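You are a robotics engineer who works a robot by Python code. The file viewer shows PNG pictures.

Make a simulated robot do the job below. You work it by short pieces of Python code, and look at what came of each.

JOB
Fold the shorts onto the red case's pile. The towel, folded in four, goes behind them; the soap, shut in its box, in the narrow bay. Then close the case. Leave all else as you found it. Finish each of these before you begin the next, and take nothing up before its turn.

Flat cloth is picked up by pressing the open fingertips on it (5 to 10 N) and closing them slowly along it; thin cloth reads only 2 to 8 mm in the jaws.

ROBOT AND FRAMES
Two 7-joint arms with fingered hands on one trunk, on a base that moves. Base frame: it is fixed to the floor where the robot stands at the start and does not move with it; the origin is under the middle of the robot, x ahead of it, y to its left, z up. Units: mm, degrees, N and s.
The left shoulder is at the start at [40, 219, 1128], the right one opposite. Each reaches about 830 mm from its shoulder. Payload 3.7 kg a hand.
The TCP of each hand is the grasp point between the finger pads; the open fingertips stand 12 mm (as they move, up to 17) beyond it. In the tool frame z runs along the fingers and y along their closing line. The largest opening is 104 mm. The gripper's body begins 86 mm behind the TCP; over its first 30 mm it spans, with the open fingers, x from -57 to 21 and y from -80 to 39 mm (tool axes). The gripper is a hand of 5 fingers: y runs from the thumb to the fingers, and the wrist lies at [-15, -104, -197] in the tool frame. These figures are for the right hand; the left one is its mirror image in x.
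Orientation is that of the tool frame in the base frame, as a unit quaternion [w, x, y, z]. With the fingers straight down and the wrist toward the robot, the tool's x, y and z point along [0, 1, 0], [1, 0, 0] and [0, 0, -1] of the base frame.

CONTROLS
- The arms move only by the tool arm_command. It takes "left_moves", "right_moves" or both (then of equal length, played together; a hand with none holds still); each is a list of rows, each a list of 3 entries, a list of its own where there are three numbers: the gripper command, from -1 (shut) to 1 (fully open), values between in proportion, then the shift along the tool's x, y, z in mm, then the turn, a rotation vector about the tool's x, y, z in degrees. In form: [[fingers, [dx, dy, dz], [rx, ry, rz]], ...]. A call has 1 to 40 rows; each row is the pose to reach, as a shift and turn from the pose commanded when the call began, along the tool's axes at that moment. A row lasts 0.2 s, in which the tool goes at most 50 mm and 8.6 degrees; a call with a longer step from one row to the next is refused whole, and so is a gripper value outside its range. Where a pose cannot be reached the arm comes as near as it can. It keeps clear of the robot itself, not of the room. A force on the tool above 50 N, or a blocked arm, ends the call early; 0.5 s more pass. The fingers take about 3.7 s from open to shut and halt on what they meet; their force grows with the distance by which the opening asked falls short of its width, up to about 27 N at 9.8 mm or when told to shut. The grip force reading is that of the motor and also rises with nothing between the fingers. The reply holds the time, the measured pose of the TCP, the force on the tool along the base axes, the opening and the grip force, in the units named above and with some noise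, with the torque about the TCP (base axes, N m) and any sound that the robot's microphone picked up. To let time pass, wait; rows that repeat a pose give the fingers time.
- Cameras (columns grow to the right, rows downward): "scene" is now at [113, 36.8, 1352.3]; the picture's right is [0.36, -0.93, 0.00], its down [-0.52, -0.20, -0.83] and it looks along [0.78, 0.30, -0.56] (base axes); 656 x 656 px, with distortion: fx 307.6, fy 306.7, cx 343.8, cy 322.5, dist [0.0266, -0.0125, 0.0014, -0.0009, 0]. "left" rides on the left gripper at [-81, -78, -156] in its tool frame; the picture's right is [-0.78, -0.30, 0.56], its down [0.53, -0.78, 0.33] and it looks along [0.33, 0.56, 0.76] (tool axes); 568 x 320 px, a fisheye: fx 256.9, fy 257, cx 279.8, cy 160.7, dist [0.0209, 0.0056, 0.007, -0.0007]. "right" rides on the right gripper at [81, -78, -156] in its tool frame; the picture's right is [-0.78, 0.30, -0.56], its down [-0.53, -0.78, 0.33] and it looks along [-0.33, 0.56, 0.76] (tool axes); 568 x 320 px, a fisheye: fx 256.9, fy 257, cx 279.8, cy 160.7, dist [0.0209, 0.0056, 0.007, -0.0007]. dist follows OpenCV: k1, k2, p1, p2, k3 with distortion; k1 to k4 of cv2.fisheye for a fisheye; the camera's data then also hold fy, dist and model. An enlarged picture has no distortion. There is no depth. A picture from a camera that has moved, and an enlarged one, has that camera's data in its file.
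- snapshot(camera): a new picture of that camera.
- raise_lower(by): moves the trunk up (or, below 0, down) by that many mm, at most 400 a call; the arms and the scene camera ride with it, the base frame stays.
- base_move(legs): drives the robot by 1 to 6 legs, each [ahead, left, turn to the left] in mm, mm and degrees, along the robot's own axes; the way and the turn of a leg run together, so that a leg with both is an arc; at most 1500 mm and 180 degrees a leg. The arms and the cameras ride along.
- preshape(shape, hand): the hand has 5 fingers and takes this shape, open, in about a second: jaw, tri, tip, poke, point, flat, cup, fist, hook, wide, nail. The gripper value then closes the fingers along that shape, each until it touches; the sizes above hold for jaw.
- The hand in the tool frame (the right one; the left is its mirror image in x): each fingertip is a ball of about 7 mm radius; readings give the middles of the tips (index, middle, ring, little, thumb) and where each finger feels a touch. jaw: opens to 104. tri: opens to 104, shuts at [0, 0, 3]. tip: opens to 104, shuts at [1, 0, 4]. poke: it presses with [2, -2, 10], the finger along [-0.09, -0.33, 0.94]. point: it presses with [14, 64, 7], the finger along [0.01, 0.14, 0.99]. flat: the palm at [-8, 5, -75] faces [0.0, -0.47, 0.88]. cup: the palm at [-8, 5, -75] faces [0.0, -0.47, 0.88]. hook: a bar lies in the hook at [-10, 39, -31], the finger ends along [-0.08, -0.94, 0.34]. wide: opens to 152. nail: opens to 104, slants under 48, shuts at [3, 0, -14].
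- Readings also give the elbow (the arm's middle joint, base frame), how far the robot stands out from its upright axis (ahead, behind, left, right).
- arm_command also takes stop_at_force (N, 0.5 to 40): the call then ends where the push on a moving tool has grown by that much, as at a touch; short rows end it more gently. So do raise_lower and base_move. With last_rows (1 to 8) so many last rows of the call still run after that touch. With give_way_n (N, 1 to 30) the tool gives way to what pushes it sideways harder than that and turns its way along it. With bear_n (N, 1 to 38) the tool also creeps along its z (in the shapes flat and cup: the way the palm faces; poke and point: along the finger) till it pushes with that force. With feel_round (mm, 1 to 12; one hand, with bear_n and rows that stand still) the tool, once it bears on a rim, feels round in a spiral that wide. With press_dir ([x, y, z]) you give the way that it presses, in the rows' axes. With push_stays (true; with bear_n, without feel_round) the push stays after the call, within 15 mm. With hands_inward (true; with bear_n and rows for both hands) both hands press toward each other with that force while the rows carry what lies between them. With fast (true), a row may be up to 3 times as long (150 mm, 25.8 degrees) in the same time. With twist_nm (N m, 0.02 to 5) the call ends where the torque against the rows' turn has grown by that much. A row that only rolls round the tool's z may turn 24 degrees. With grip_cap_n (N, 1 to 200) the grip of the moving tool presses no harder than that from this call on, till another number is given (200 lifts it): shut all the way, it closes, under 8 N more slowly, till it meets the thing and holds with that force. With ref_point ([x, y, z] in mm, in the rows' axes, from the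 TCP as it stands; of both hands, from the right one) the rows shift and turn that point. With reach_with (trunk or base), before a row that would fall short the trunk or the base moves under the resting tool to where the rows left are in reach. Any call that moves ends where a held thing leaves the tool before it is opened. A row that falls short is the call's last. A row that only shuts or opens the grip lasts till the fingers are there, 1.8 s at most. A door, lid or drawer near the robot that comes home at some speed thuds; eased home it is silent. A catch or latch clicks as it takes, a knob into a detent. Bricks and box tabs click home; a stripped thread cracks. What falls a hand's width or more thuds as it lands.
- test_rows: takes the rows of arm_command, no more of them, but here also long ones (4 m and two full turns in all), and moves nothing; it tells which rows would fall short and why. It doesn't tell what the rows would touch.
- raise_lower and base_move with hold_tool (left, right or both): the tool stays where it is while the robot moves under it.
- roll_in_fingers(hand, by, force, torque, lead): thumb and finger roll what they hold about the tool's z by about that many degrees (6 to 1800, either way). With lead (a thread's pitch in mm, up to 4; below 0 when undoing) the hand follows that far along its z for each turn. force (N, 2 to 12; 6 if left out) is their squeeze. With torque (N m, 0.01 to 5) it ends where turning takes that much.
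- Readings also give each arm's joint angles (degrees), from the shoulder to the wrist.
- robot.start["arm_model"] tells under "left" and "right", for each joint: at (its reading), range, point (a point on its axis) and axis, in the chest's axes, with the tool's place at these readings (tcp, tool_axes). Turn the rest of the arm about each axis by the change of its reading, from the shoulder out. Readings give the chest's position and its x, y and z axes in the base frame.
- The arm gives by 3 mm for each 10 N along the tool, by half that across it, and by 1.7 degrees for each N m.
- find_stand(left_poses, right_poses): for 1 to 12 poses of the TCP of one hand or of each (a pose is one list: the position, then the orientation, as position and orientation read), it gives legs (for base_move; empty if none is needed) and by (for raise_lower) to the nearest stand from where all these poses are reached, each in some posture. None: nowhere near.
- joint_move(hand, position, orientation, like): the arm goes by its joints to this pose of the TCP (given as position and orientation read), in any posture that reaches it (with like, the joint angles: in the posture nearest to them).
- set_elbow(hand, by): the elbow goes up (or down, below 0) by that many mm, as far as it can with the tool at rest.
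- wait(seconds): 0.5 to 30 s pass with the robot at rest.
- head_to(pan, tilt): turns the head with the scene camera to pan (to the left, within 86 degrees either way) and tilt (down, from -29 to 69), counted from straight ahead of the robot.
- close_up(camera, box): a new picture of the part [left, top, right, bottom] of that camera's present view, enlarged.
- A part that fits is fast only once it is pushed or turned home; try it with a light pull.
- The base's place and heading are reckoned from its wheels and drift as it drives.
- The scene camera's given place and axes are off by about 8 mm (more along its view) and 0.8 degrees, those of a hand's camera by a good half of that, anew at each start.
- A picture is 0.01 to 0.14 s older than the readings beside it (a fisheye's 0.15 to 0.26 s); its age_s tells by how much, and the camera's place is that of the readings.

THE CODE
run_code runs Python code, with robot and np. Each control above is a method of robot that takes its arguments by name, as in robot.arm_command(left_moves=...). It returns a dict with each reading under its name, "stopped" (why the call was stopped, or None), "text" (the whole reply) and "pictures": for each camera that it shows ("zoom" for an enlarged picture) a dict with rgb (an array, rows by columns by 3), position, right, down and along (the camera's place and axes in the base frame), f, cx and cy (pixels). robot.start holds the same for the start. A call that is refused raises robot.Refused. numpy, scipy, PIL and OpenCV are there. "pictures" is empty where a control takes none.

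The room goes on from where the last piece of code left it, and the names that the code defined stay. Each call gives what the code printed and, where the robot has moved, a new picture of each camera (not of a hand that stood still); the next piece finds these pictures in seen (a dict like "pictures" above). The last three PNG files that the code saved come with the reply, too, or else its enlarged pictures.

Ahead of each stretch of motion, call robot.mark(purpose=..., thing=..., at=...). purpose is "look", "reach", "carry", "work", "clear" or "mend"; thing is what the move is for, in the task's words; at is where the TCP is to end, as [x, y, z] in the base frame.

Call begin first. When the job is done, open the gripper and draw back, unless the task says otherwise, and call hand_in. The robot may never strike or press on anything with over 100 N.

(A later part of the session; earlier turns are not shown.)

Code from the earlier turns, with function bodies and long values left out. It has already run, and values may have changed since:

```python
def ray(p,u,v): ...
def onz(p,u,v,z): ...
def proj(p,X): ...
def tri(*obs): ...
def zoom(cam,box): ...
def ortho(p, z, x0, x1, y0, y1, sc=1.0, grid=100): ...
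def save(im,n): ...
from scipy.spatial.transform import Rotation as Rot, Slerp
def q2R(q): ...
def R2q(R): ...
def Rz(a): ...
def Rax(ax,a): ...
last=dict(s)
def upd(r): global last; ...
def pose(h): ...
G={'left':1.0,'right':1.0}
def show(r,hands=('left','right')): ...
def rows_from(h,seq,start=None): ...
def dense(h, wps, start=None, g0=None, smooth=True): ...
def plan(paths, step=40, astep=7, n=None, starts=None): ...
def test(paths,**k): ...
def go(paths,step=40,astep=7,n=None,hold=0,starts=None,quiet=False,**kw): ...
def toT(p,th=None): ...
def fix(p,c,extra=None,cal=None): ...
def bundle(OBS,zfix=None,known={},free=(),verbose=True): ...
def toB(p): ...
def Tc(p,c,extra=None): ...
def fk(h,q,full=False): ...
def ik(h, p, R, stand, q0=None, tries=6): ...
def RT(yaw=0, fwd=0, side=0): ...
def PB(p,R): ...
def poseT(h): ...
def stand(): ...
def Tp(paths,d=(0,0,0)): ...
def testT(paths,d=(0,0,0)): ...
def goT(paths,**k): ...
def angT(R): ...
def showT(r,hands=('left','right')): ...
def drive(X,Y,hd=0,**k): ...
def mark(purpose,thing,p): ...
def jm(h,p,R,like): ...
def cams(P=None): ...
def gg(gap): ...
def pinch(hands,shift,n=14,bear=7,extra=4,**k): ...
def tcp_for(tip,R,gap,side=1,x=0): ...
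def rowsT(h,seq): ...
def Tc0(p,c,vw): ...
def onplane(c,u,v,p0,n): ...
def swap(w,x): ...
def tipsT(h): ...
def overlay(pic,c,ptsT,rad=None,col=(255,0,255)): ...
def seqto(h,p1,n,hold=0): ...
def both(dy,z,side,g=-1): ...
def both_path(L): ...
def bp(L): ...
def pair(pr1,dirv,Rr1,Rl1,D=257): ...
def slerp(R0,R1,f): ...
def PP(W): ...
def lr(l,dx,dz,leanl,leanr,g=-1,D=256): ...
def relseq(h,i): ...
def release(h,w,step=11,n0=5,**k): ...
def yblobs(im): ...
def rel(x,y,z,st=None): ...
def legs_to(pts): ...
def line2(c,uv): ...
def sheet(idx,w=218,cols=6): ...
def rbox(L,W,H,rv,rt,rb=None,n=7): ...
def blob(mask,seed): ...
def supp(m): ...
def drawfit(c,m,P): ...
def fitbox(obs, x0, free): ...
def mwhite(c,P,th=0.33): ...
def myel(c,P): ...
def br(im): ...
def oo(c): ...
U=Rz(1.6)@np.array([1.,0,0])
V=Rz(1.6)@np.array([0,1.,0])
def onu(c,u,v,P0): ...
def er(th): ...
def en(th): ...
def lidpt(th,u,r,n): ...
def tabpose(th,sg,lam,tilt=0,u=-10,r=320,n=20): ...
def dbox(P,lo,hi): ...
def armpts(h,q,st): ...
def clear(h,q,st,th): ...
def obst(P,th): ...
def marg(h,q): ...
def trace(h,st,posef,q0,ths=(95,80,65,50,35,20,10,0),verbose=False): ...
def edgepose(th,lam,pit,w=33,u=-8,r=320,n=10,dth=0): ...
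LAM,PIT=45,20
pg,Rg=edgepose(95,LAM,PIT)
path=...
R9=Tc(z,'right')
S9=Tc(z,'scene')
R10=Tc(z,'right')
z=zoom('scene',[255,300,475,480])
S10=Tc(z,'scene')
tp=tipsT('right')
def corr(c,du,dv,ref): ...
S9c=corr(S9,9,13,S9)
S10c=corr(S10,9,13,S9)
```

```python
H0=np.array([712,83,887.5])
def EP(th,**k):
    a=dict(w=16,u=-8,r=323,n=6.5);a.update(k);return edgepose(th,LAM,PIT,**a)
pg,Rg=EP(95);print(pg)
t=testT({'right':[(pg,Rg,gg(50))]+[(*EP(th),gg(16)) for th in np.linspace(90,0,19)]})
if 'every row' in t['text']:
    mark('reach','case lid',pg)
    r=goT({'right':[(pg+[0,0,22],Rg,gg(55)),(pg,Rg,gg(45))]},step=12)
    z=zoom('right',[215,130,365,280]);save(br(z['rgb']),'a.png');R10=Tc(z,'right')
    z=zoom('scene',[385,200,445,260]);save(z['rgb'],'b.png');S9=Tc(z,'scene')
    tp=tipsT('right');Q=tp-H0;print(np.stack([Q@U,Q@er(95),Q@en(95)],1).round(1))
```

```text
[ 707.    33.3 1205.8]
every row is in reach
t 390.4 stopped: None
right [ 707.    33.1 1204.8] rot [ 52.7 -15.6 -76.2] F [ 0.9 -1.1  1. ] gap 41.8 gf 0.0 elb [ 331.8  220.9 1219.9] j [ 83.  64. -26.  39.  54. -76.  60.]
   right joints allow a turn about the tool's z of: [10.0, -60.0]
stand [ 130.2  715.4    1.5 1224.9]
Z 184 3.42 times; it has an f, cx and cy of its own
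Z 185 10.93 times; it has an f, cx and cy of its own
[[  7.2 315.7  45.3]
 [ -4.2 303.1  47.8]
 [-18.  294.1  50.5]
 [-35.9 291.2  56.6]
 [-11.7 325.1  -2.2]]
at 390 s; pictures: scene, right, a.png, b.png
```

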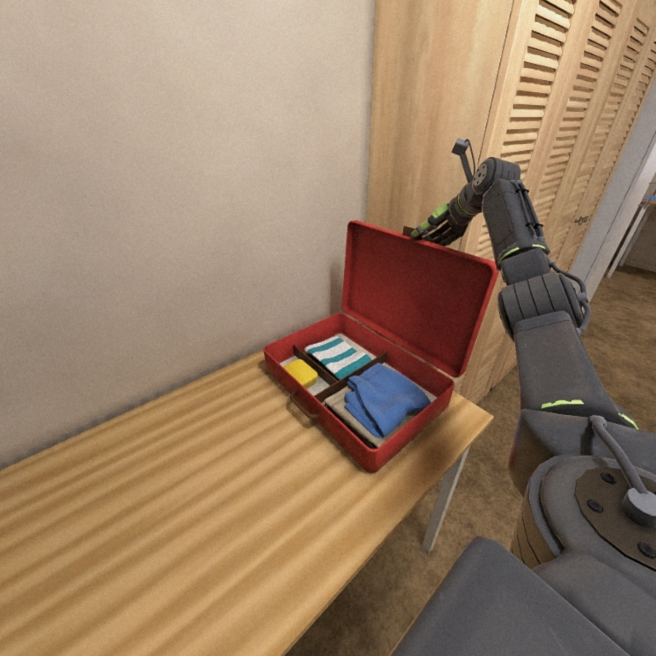

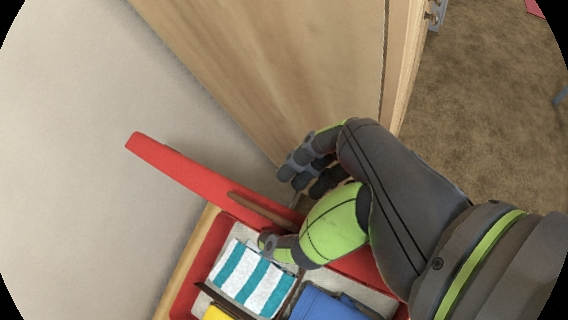

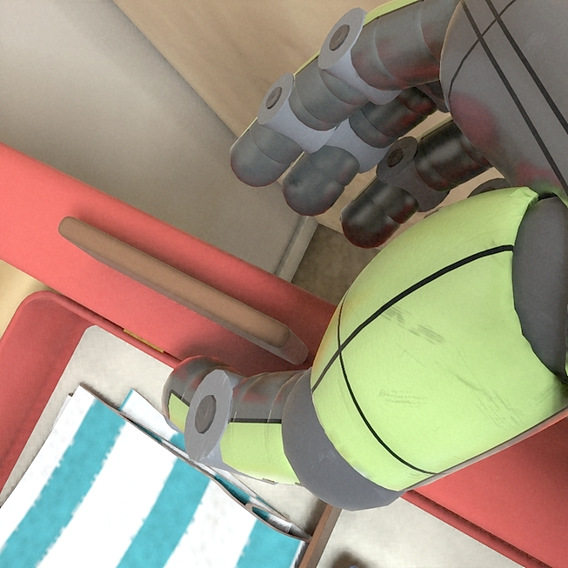

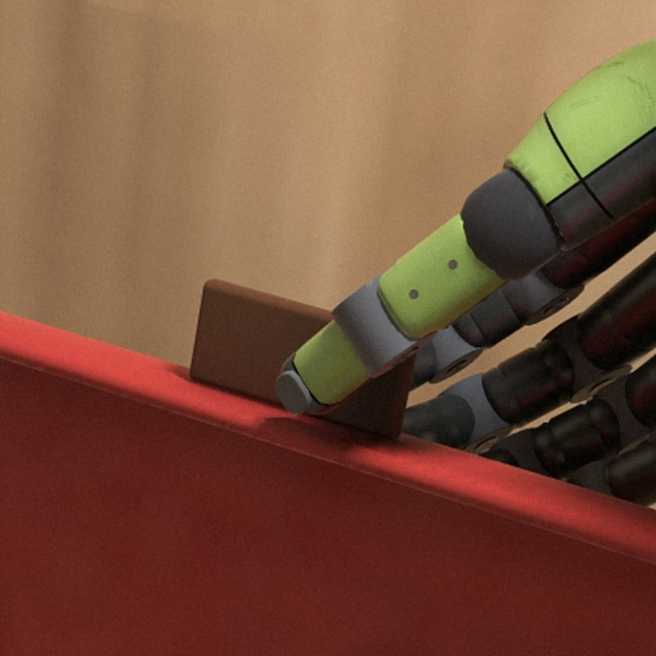

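```python
r=upd(robot.arm_command(right_moves=[[gg(4),[0,0,0],[0,0,0]]]*2,grip_cap_n=8));G['right']=gg(4);showT(r,('right',))
z=zoom('right',[215,130,365,280]);save(br(z['rgb']),'a.png');R10=Tc(z,'right')
z=zoom('scene',[385,200,445,260]);save(z['rgb'],'b.png');S9=Tc(z,'scene')
def lidtips(th):
    Q=tipsT('right')-H0;return np.stack([Q@U,Q@er(th),Q@en(th)],1).round(1)
print(lidtips(95))
```

```text
t 392.3 stopped: None
right [ 706.8   34.1 1205. ] rot [ 52.7 -16.  -76.3] F [1.  0.1 2.6] gap 14.8 gf 7.6 elb [ 330.7  220.2 1218. ] j [ 82.  64. -25.  40.  54. -76.  61.]
   left_mean force: [0.01, 0.83, -0.52]
   right_mean force: [0.9, -0.44, 1.15]
   right_touch: [-, [-10.9, 6.9, 4.9], [-27.4, 5.5, 2.9], -, [0.6, -13.2, 0.3]]
   right joints allow a turn about the tool's z of: [10.0, -60.0]
stand [ 130.1  715.4    1.5 1224.7]
Z 186 3.42 times; it has an f, cx and cy of its own
Z 187 10.93 times; it has an f, cx and cy of its own
[[ -0.1 322.4  24.3]
 [ -9.5 308.2  32.5]
 [-23.2 296.6  30.5]
 [-42.8 296.   33.9]
 [ -8.5 323.6   3.1]]
at 392 s; pictures: scene, right, a.png, b.png
```

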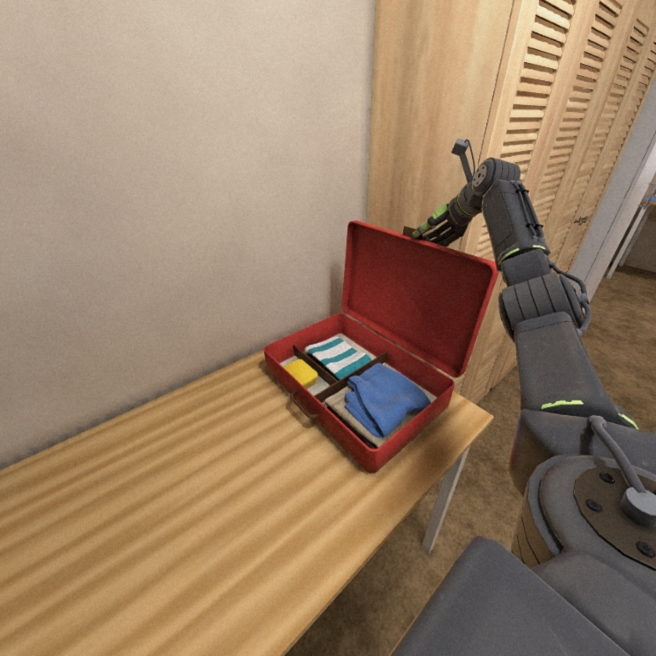

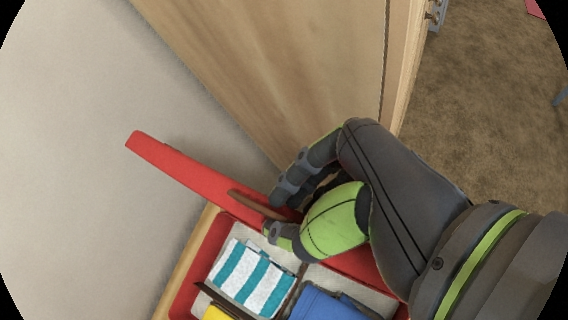

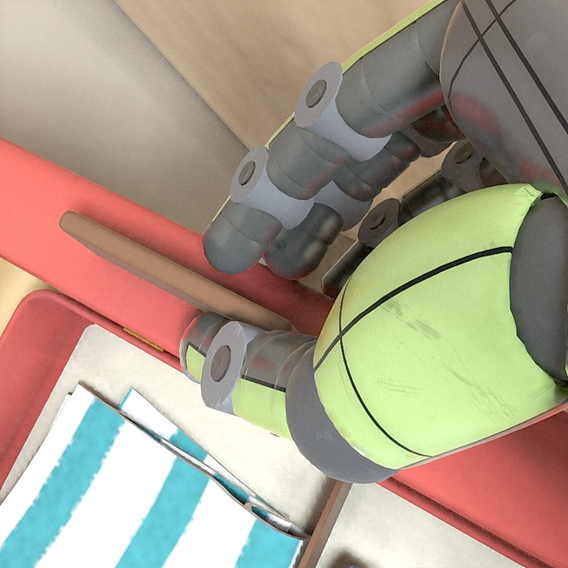

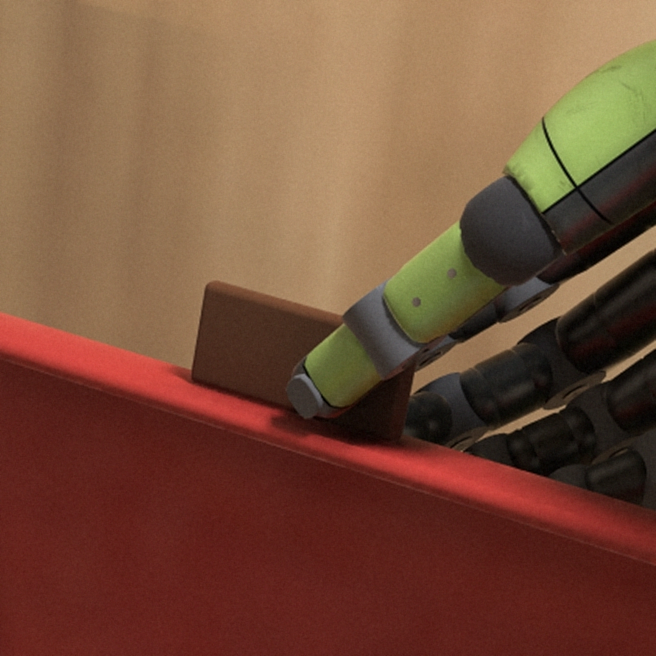

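```python
g=gg(4)
mark('work','case lid',EP(0)[0])
sq=[(*EP(th),g) for th in (93,89,85,80,75,70,65,60,57,55)]
r=upd(robot.arm_command(right_moves=rowsT('right',sq+[sq[-1]])));showT(r,('right',))
print(lidtips(55),'clr',clear('right',last['right_joint angles'],stand(),55))
F=toT(r['right_contact_force']);print('F u,r,n',np.round([F@U,F@er(55),F@en(55)],1))
z=zoom('right',[215,130,365,280]);save(br(z['rgb']),'a.png');R10=Tc(z,'right')
z=zoom('scene',[300,190,520,410]);save(z['rgb'],'b.png')
```

```text
t 394.9 stopped: None
right [ 700.5  250.5 1163.7] rot [ 20.1 -40.4 -63. ] F [-2.5 -2.9 -1.4] gap 13.5 gf 7.8 elb [ 281.8  202.6 1170. ] j [ 55.  72. -40. 112.  22. -86. 108.]
   right_touch: [-, [-11.3, 7.8, 5.2], [-27.3, 6.6, 1.5], -, [-1.1, -11.6, 0.3]]
   right joints allow a turn about the tool's z of: [90.0, -70.0]
stand [ 130.2  715.4    1.5 1224.3]
[[ -0.4 324.4  24.4]
 [ -8.  308.6  32.2]
 [-22.9 297.9  31.9]
 [-42.9 297.6  34. ]
 [ -9.3 323.9   4.5]] clr 58.4370342604016
F u,r,n [-2.6 -2.8  1.5]
Z 188 3.42 times; it has an f, cx and cy of its own
Z 189 2.98 times; it has an f, cx and cy of its own
at 395 s; pictures: scene, right, a.png, b.png
```

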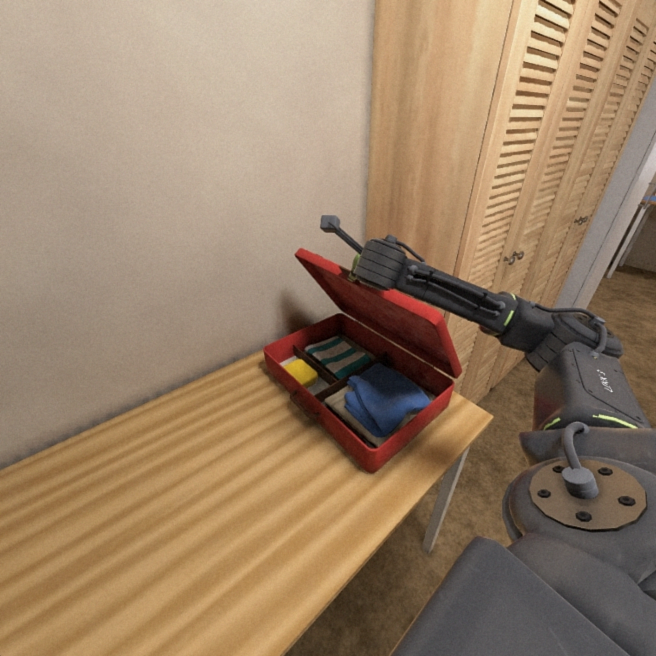

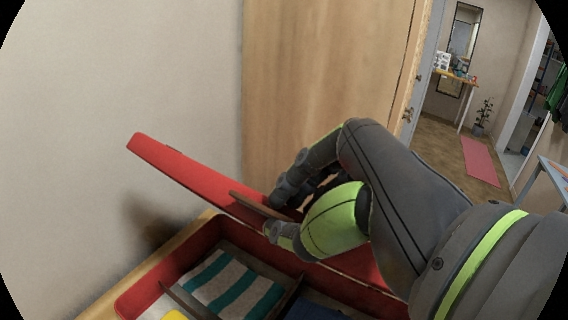

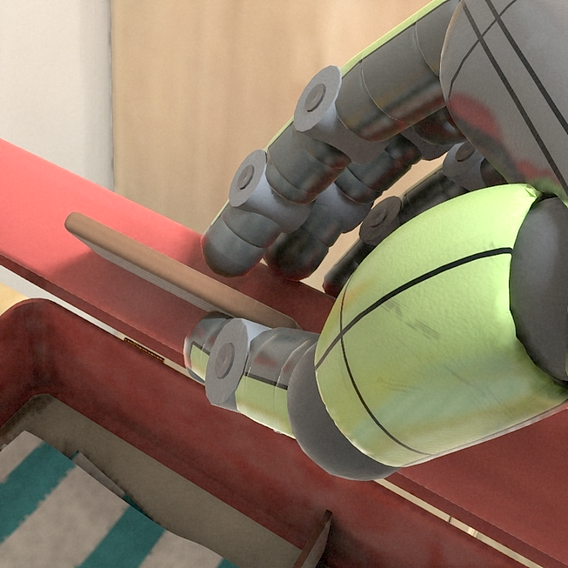

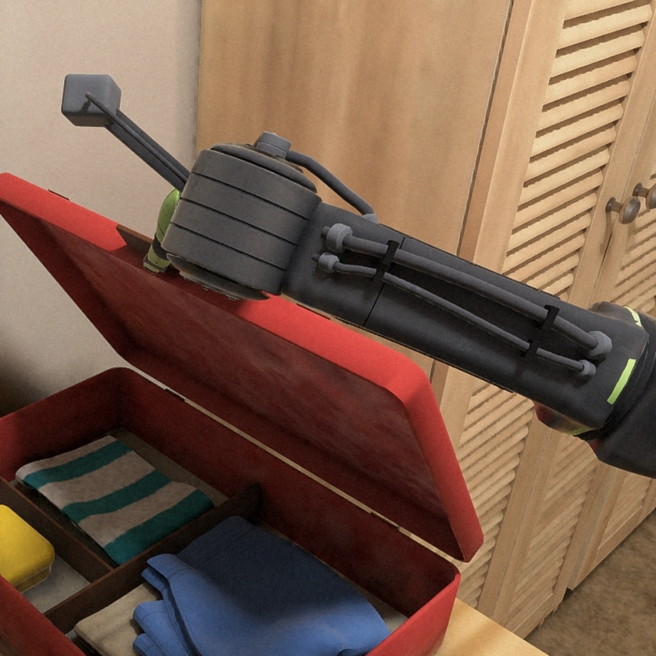

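```python
sq=[(*EP(th,r=322.3,u=-8.5),g) for th in (53,49,45,41,37,33,29,26,23.5,22)]
t=robot.test_rows(right_moves=rowsT('right',sq+[(*EP(th,r=322.3,u=-8.5),g) for th in (18,14,10,6,3,0)]));print(t['text'][:300])
if 'every row' in t['text']:
    r=upd(robot.arm_command(right_moves=rowsT('right',sq+[sq[-1]])));showT(r,('right',))
    print(lidtips(22),'clr',clear('right',last['right_joint angles'],stand(),22))
    F=toT(r['right_contact_force']);print('F u,r,n',np.round([F@U,F@er(22),F@en(22)],1))
    z=zoom('right',[215,130,365,280]);save(br(z['rgb']),'a.png');R10=Tc(z,'right')
    z=zoom('scene',[240,250,480,490]);save(z['rgb'],'b.png')
```

```text
every row is in reach
right fingertips at the last pose, as now bent (base frame): [[529.0, 616.0, 913.0], [526.0, 599.0, 920.0], [517.0, 585.0, 921.0], [498.0, 576.0, 922.0], [519.0, 613.0, 893.0]]
t 397.4 stopped: None
right [ 696.7  374.3 1029.2] rot [ -7.9 -56.5 -49. ] F [-3.   0.8  1.5] gap 14.2 gf 7.6 elb [ 346.7  271.9 1075.1] j [  47.   50.  -68.  111.  -30. -104.  108.]
   right_touch: [-, [-11.6, 7.2, 4.6], [-28.4, 5.9, 1.9], -, [-0.6, -12.3, 0.0]]
   right joints allow a turn about the tool's z of: [160.0, -320.0]
stand [ 130.2  715.4    1.5 1224.1]
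[[ -0.7 325.3  25.5]
 [ -9.3 310.9  32.5]
 [-24.7 300.9  32.5]
 [-43.9 299.   34.2]
 [ -9.5 326.3   5.2]] clr 16.122379605817727
F u,r,n [-3.   1.4  1. ]
Z 190 3.42 times; it has an f, cx and cy of its own
Z 191 2.74 times; it has an f, cx and cy of its own
at 397 s; pictures: scene, right, a.png, b.png
```

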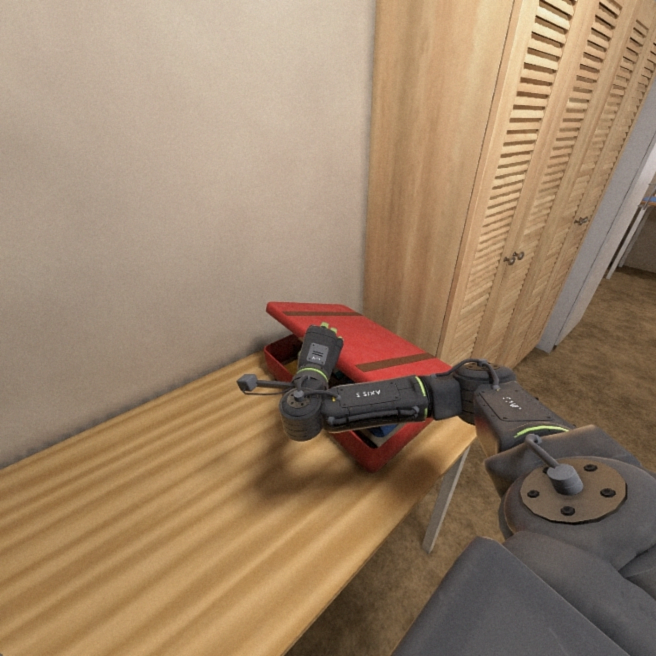

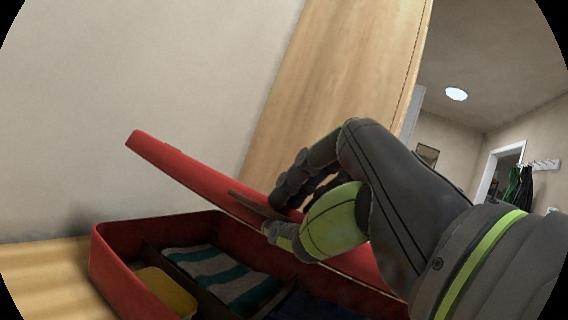

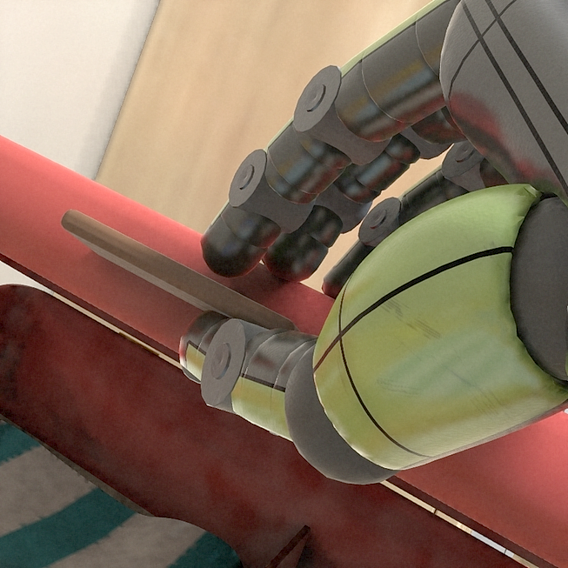

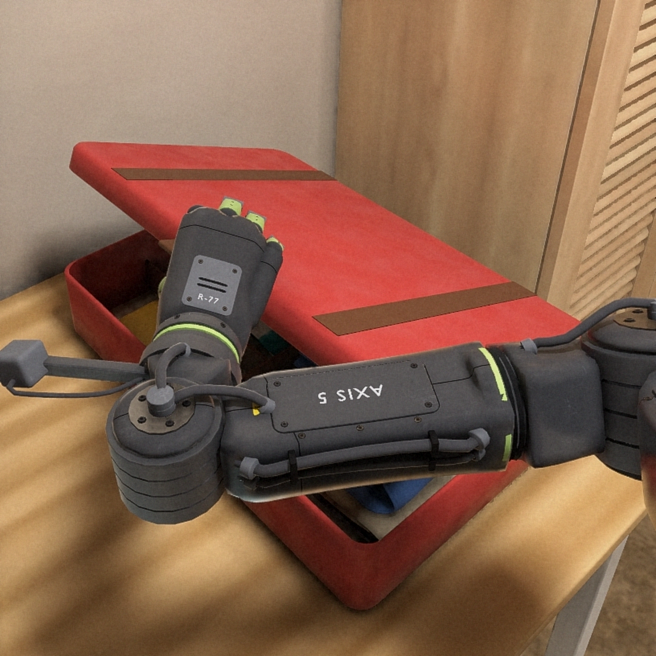

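```python
def obst(P,th):
    Q=P-H0
    d1=dbox(np.stack([Q@U,Q@er(th),Q@en(th)],-1),np.array([-226,0,0]),np.array([226,311,28]))
    d2=dbox(np.stack([Q@U,Q@V,Q[...,2]],-1),np.array([-226,0,-90]),np.array([226,309,0]))
    d3=dbox(P,np.array([375,30,700]),np.array([1030,1140,802]))
    return np.minimum(np.minimum(d1,d2),d3)
st=stand()
for pe in (20,28):
    print(pe)
    o=trace('right',st,lambda th:edgepose(th,LAM,pe+(20-pe)*th/22,w=16,u=-8.5,r=322.3,n=6.5),np.array(last['right_joint angles']),(22,18,14,10,6,3,0),True)
# worst case over elbow swivel at the shut pose
p,R=EP(0)
for q0 in ([47,50,-68,111,-30,-104,108],[60,30,-100,90,-20,-110,120],[30,25,-55,85,-65,-95,100],[15,20,-35,82,-83,-80,99]):
    e,q,el=ik('right',p,R,st,q0,tries=1);print(e,q,el,round(clear('right',q,st,0)))
```

```text
20
    22 0.0 clr 22 marg 21.0 [ 31.  40. -46. 108. -42. -94.  95.] [ 322.  307. 1016.]
    18 0.0 clr 33 marg 29.0 [ 23.  32. -37. 104. -54. -86.  90.] [300. 344. 975.]
    14 0.0 clr 48 marg 34.0 [ 18.  26. -33. 100. -63. -81.  90.] [285. 368. 955.]
    10 0.0 clr 52 marg 38.0 [ 16.  23. -32.  95. -71. -77.  92.] [275. 387. 943.]
    6 0.0 clr 59 marg 40.0 [ 15.  20. -32.  89. -78. -75.  96.] [269. 399. 937.]
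    3 0.0 clr 50 marg 41.0 [ 14.  18. -31.  85. -84. -74.  99.] [267. 409. 933.]
    0 0.0 clr 22 marg 40.0 [ 14.  17. -31.  79. -89. -74. 102.] [266. 418. 930.]
28
    22 0.0 clr 22 marg 21.0 [ 31.  40. -46. 108. -42. -94.  95.] [ 322.  307. 1016.]
    18 0.0 clr 34 marg 29.0 [ 23.  32. -36. 105. -52. -86.  89.] [300. 342. 976.]
    14 0.0 clr 47 marg 34.0 [ 19.  26. -32. 102. -59. -81.  88.] [286. 367. 956.]
    10 0.0 clr 55 marg 38.0 [ 16.  23. -31.  98. -65. -77.  88.] [276. 384. 945.]
    6 0.0 clr 54 marg 40.0 [ 15.  21. -30.  93. -71. -75.  90.] [270. 396. 938.]
    3 0.0 clr 61 marg 42.0 [ 14.  19. -30.  90. -75. -73.  92.] [266. 405. 934.]
    0 0.0 clr 51 marg 40.0 [ 13.  17. -30.  86. -78. -72.  94.] [264. 413. 931.]
0.0 [ 27.  29. -59.  79. -68. -92. 106.] [317. 362. 974.] 21
0.0 [ 33.  31. -70.  79. -60. -98. 109.] [338. 351. 993.] 19
0.0 [ 21.  25. -47.  79. -76. -85. 104.] [294. 381. 953.] 23
0.0 [ 15.  18. -34.  79. -86. -76. 102.] [271. 411. 934.] 22
at 397 s; pictures: none, as the robot has not moved
```

```python
def EP2(th): return edgepose(th,LAM,25-5*max(th,0)/22,w=16,u=-8.5,r=322.3,n=6.5)
sq=[(*EP2(th),g) for th in (20,16.5,13,10,7,5,3.5)]
r=upd(robot.arm_command(right_moves=rowsT('right',sq)));showT(r,('right',))
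F=toT(r['right_contact_force']);print(lidtips(3.5),'clr',clear('right',last['right_joint angles'],stand(),3.5))
if r['stopped'] is None and np.linalg.norm(F)<8:
    sq=[(*EP2(th),g) for th in np.arange(2.8,-2.1,-0.7)]
    r=upd(robot.arm_command(right_moves=rowsT('right',sq),stop_at_force=6));showT(r,('right',));print(lidtips(0))
z=zoom('right',[215,130,365,280]);save(br(z['rgb']),'a.png');R10=Tc(z,'right')
z=zoom('scene',[240,280,480,490]);save(z['rgb'],'b.png')
```

```text
t 399.3 stopped: None
right [698.  402.2 927.4] rot [-22.1 -61.6 -40.1] F [-1.2  3.3  0.7] gap 15.1 gf 7.9 elb [ 358.3  319.5 1029.9] j [  42.   39.  -81.   91.  -45. -105.  111.]
   right_touch: [-, [-12.4, 8.7, 7.6], [-27.6, 6.0, 1.8], -, [0.5, -14.4, -2.8]]
   right joints allow a turn about the tool's z of: [120.0, -320.0]
stand [ 130.3  715.3    1.5 1224.2]
[[  1.5 323.   23.5]
 [ -6.1 307.5  30.8]
 [-22.2 298.2  30.4]
 [-41.4 296.3  32.8]
 [ -7.8 325.1   2.9]] clr 19.19182564769561
t 401.4 stopped: stopped in row 8 (right hand): the force on the tool changed by as much as was asked; the commanded pose now lies on the row's line, as far along as the tool got
right [697.1 404.2 907.5] rot [-25.5 -62.6 -38.3] F [ 0.8 -1.   0. ] gap 14.8 gf 7.9 elb [ 359.2  331.  1020.1] j [  41.   36.  -82.   86.  -48. -105.  111.]
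   right_touch: [-, [-12.0, 9.6, 8.3], [-26.7, 7.2, 3.1], -, [-0.1, -14.6, -4.1]]
   right joints allow a turn about the tool's z of: [110.0, -320.0]
   stopped in row 8 (right hand): the force on the tool changed by as much as was asked; the commanded pose now lies on the row's line, as far along as the tool got
stand [ 130.2  715.3    1.5 1224.2]
[[  0.7 323.2  23.1]
 [ -6.9 307.7  30.5]
 [-21.3 298.8  30.7]
 [-42.2 296.7  32.8]
 [ -9.3 324.4   2.8]]
Z 192 3.42 times; it has an f, cx and cy of its own
Z 193 2.74 times; it has an f, cx and cy of its own
at 401 s; pictures: scene, right, a.png, b.png
```

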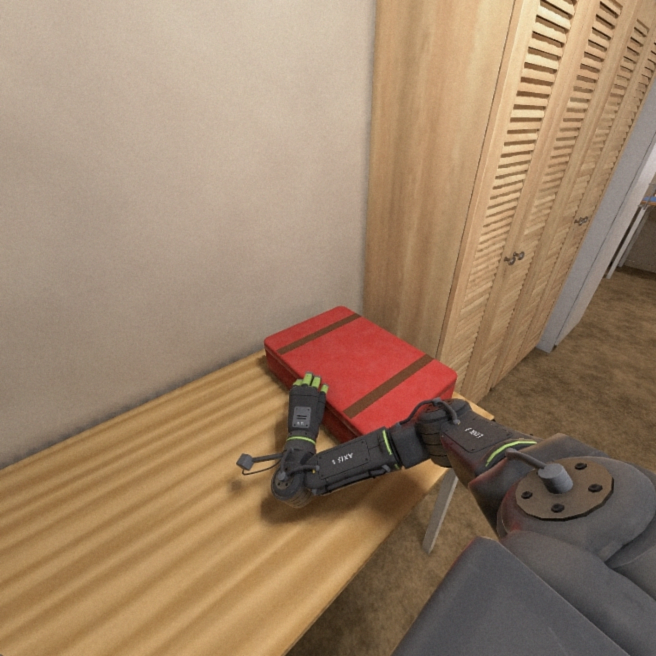

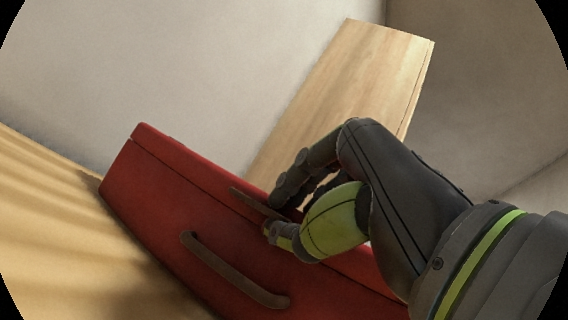

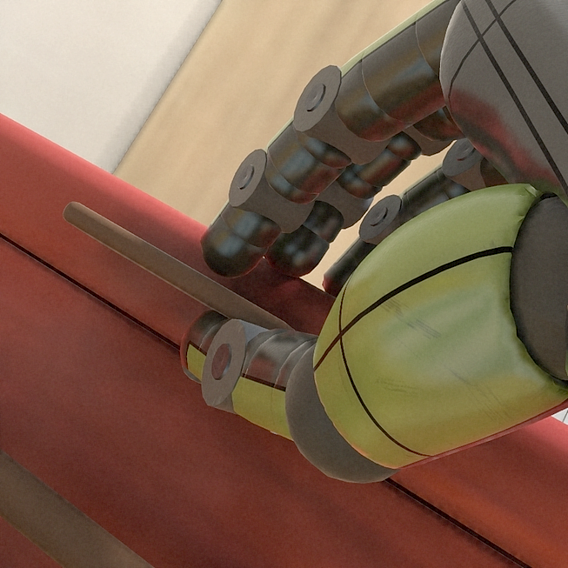

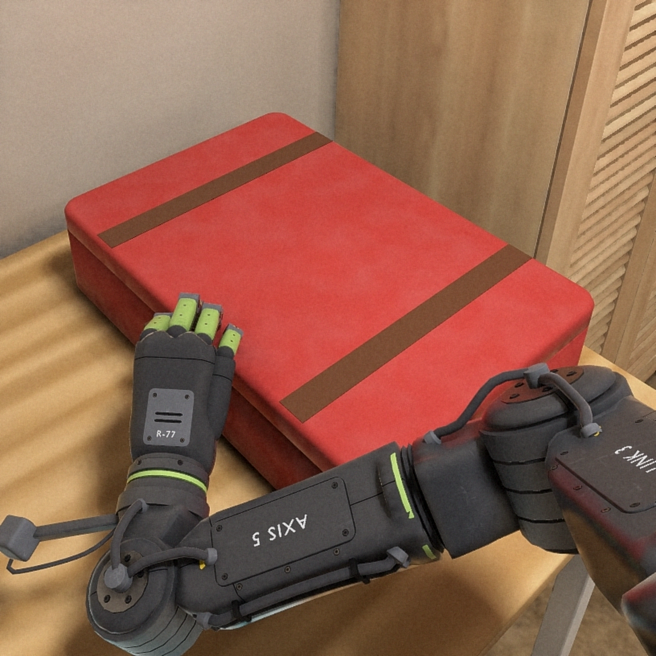

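```python
p,R=poseT('right');d=[float(x) for x in R.T@np.array([0,0,-1.])]
r=upd(robot.arm_command(right_moves=[[gg(4),[0,0,0],[0,0,0]]]*8,bear_n=18,press_dir=d,grip_cap_n=20));showT(r,('right',));print(lidtips(0))
z=zoom('right',[215,130,365,280]);save(br(z['rgb']),'a.png')
z=zoom('right',[90,100,230,240]);save(br(z['rgb']),'b.png')
```

```text
t 403.3 stopped: None
right [697.  405.2 905.1] rot [-26.2 -63.6 -38.2] F [-2.3  1.  14.7] gap 12.2 gf 20.2 elb [ 358.9  336.4 1016.1] j [  41.   35.  -82.   83.  -49. -104.  112.]
   left_mean force: [0.12, 0.65, -0.6]
   right_mean force: [-1.75, 0.01, 11.38]
   right_touch: [[4.6, -2.9, 3.1], [-13.4, 12.7, 10.4], [-27.7, 9.3, 2.5], [-43.7, 3.5, -9.8], [-0.3, -11.1, -2.8]]
   right joints allow a turn about the tool's z of: [110.0, -320.0]
stand [ 130.2  715.4    1.5 1224.1]
[[ -1.7 324.9  17.7]
 [ -7.2 306.7  30.8]
 [-21.1 298.7  30.4]
 [-42.5 298.   30.4]
 [ -8.8 325.    3.4]]
Z 194 3.42 times; it has an f, cx and cy of its own
Z 195 3.03 times; it has an f, cx and cy of its own
at 403 s; pictures: scene, a.png, b.png
```

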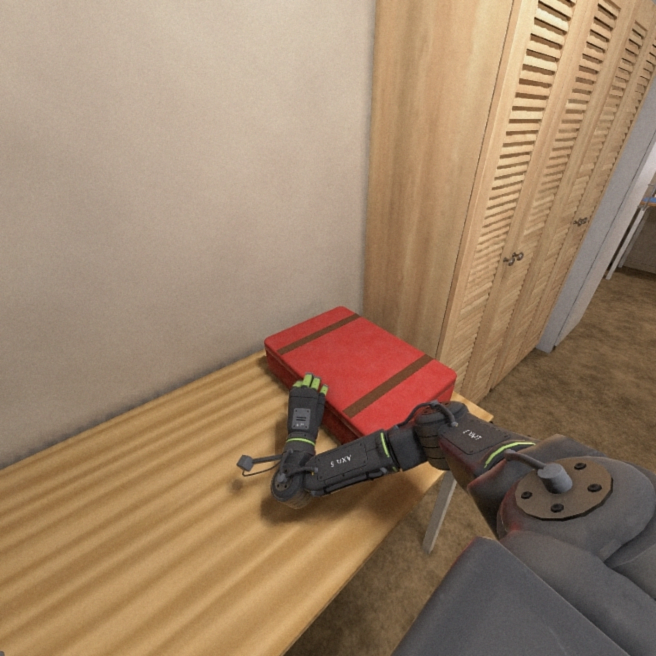

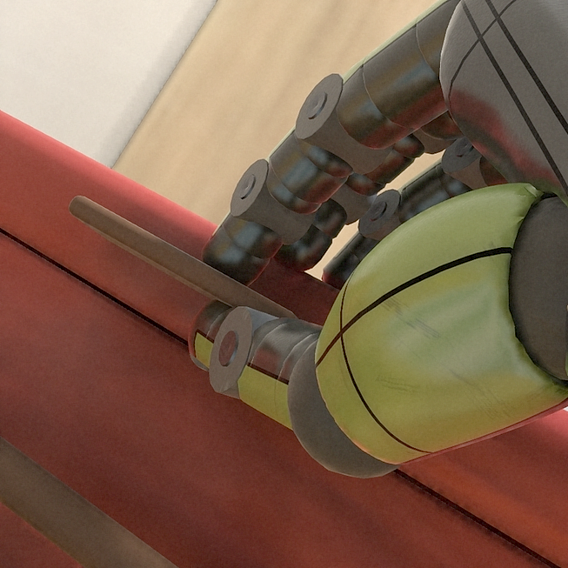

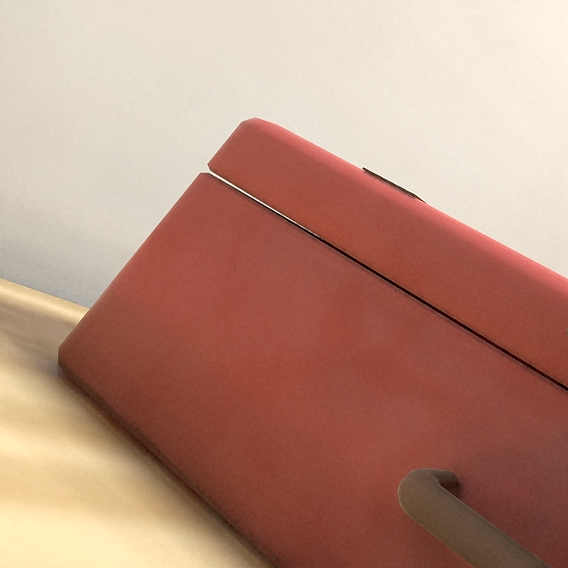

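```python
p,R=poseT('right')
pe=np.array([560,500,1010.]);Re=Rz(-15)@RT(0,42)
mark('clear','case',pe)
away=(-U+V)/np.sqrt(2)
up=np.array([0,0,4.])
sq=[(p+up,R,gg(40))]*5
sq2=plan(Tp({'right':[(p+up+away*45,R,gg(50)),(p+np.array([-80,75,50.]),Rz(-32)@RT(0,55),gg(70)),(pe,Re,gg(85))]}),22,6,None,None)['right']
rows=rowsT('right',sq)+rows_from('right',sq2)
t=robot.test_rows(right_moves=rows);print(t['text'][:200],len(rows))
if 'every row' in t['text']:
    r=upd(robot.arm_command(right_moves=rows));G['right']=gg(85);showT(r)
    z=zoom('scene',[245,280,485,500]);save(z['rgb'],'a.png');Sf=Tc(z,'scene')
    z=zoom('scene',[365,370,465,470]);save(br(z['rgb']),'b.png')
```

```text
every row is in reach
right fingertips at the last pose, as now bent (base frame): [[367.0, 660.0, 1007.0], [381.0, 644.0, 1014.0], [379.0, 627.0, 1014.0], [367.0, 611.0, 1020.0], [356.0, 654.0, 996.0 16
t 407.1 stopped: None
left [558.1 923.2 987. ] rot [  0.9 -15.2  -4.9] F [ 0.3  0.5 -0.5] gap 90.6 gf 0.0 elb [ 252.2 1156.  1009.1] j [ 20.  45. -28. 141.  19. -86.  44.]
right [ 563.7  496.1 1005.3] rot [ -4.3 -40.7 -14.4] F [ 0.3 -1.7  0.7] gap 86.2 gf 0.0 elb [ 273.4  248.  1050. ] j [ 25.  56. -61. 145. -31. -94.  83.]
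   right joints allow a turn about the tool's z of: [80.0, 0.0]
stand [ 130.1  715.4    1.5 1224.7]
Z 196 2.74 times; it has an f, cx and cy of its own
Z 197 6.58 times; it has an f, cx and cy of its own
at 407 s; pictures: scene, right, a.png, b.png
```

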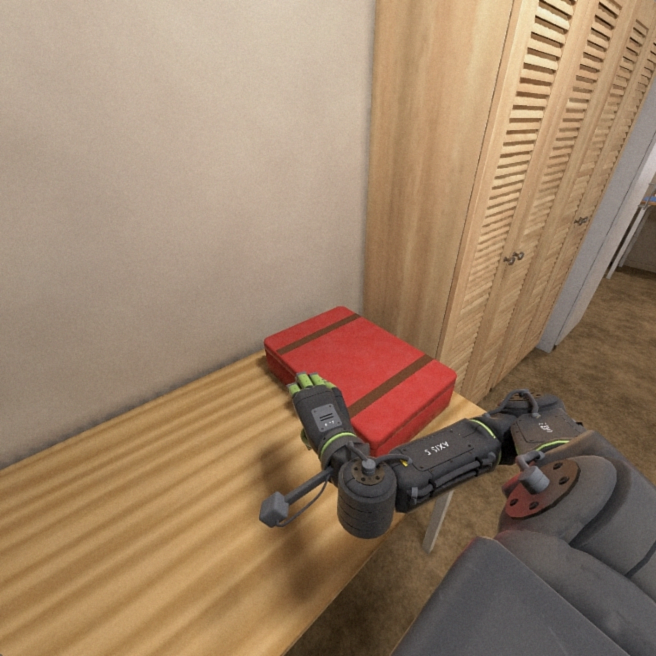

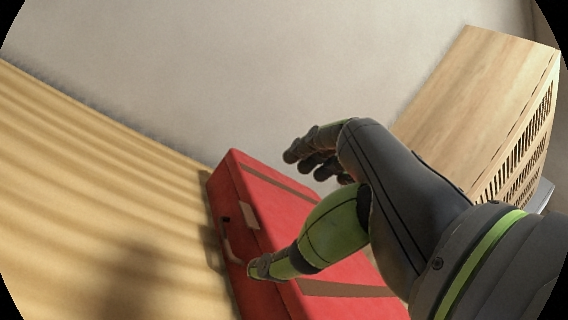

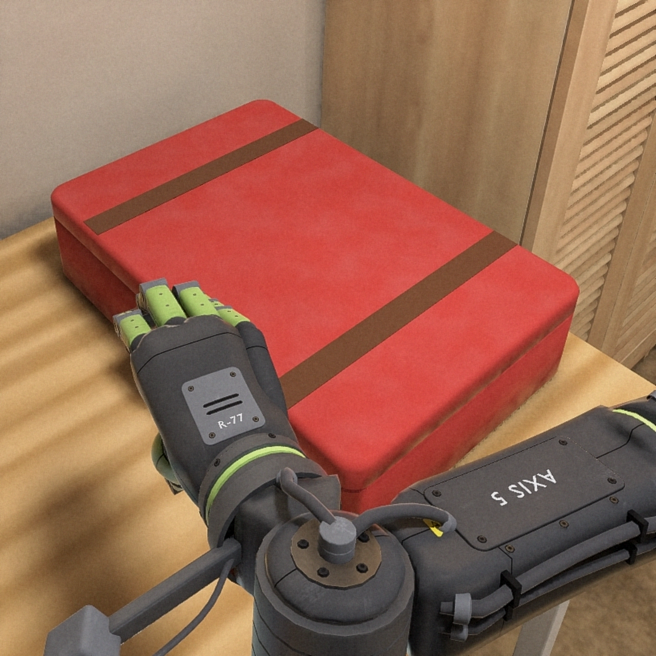

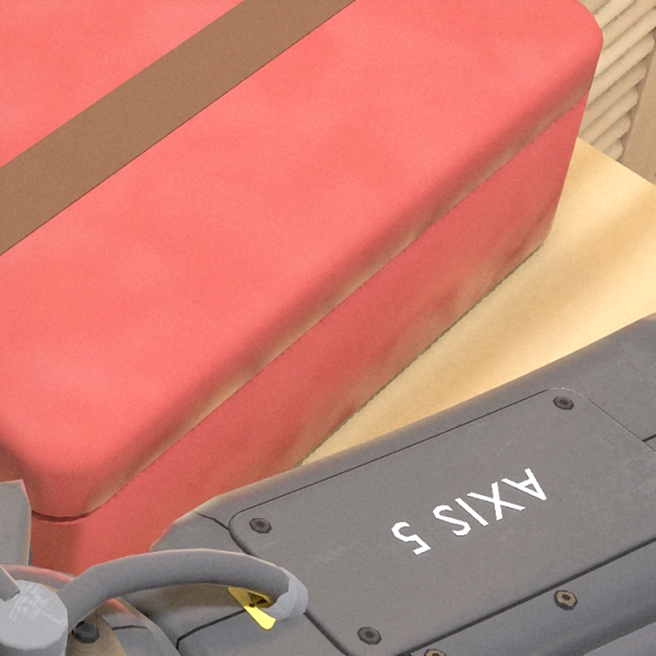

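```python
z=zoom('right',[185,135,345,320]);save(br(z['rgb']),'a.png')
save(np.hstack([ortho(S10,802,400,1000,0,480,1.2,50),ortho(Sf,802,400,1000,0,480,1.2,50)]),'b.png')
print(obst(tipsT('right'),0).round(0),clear('right',last['right_joint angles'],stand(),0))
```

```text
Z 198 2.61 times; it has an f, cx and cy of its own
[155. 145. 139. 144. 129.] 172.91073748378133
at 407 s; pictures: a.png, b.png
```

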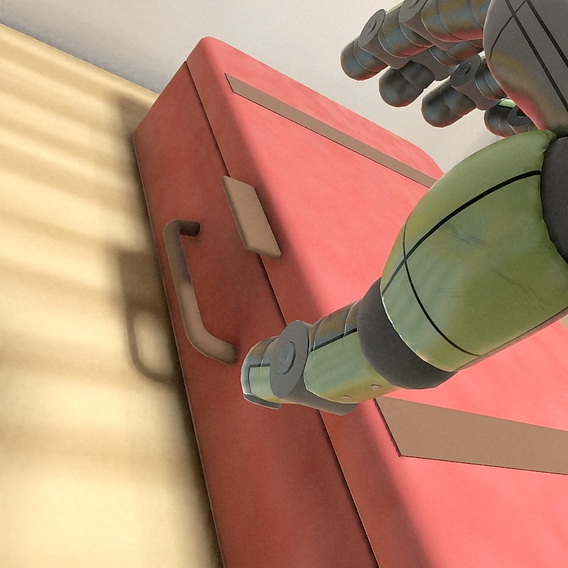

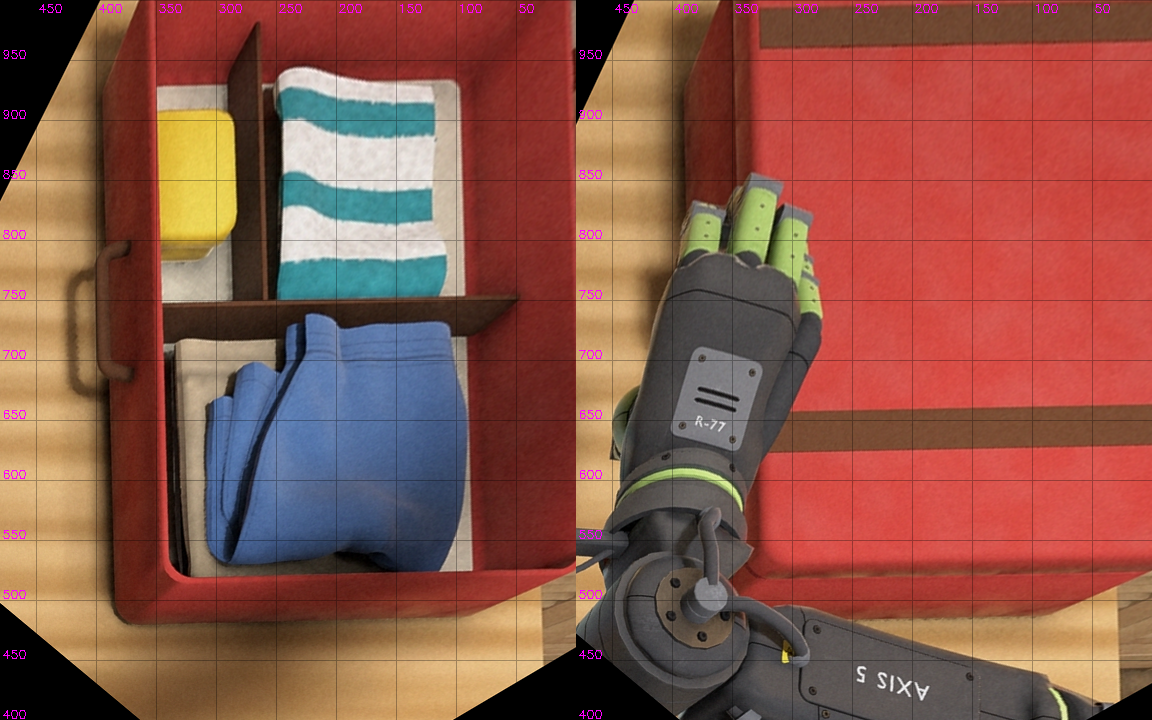

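Request:
hand_in()

```text
Handed in.
```

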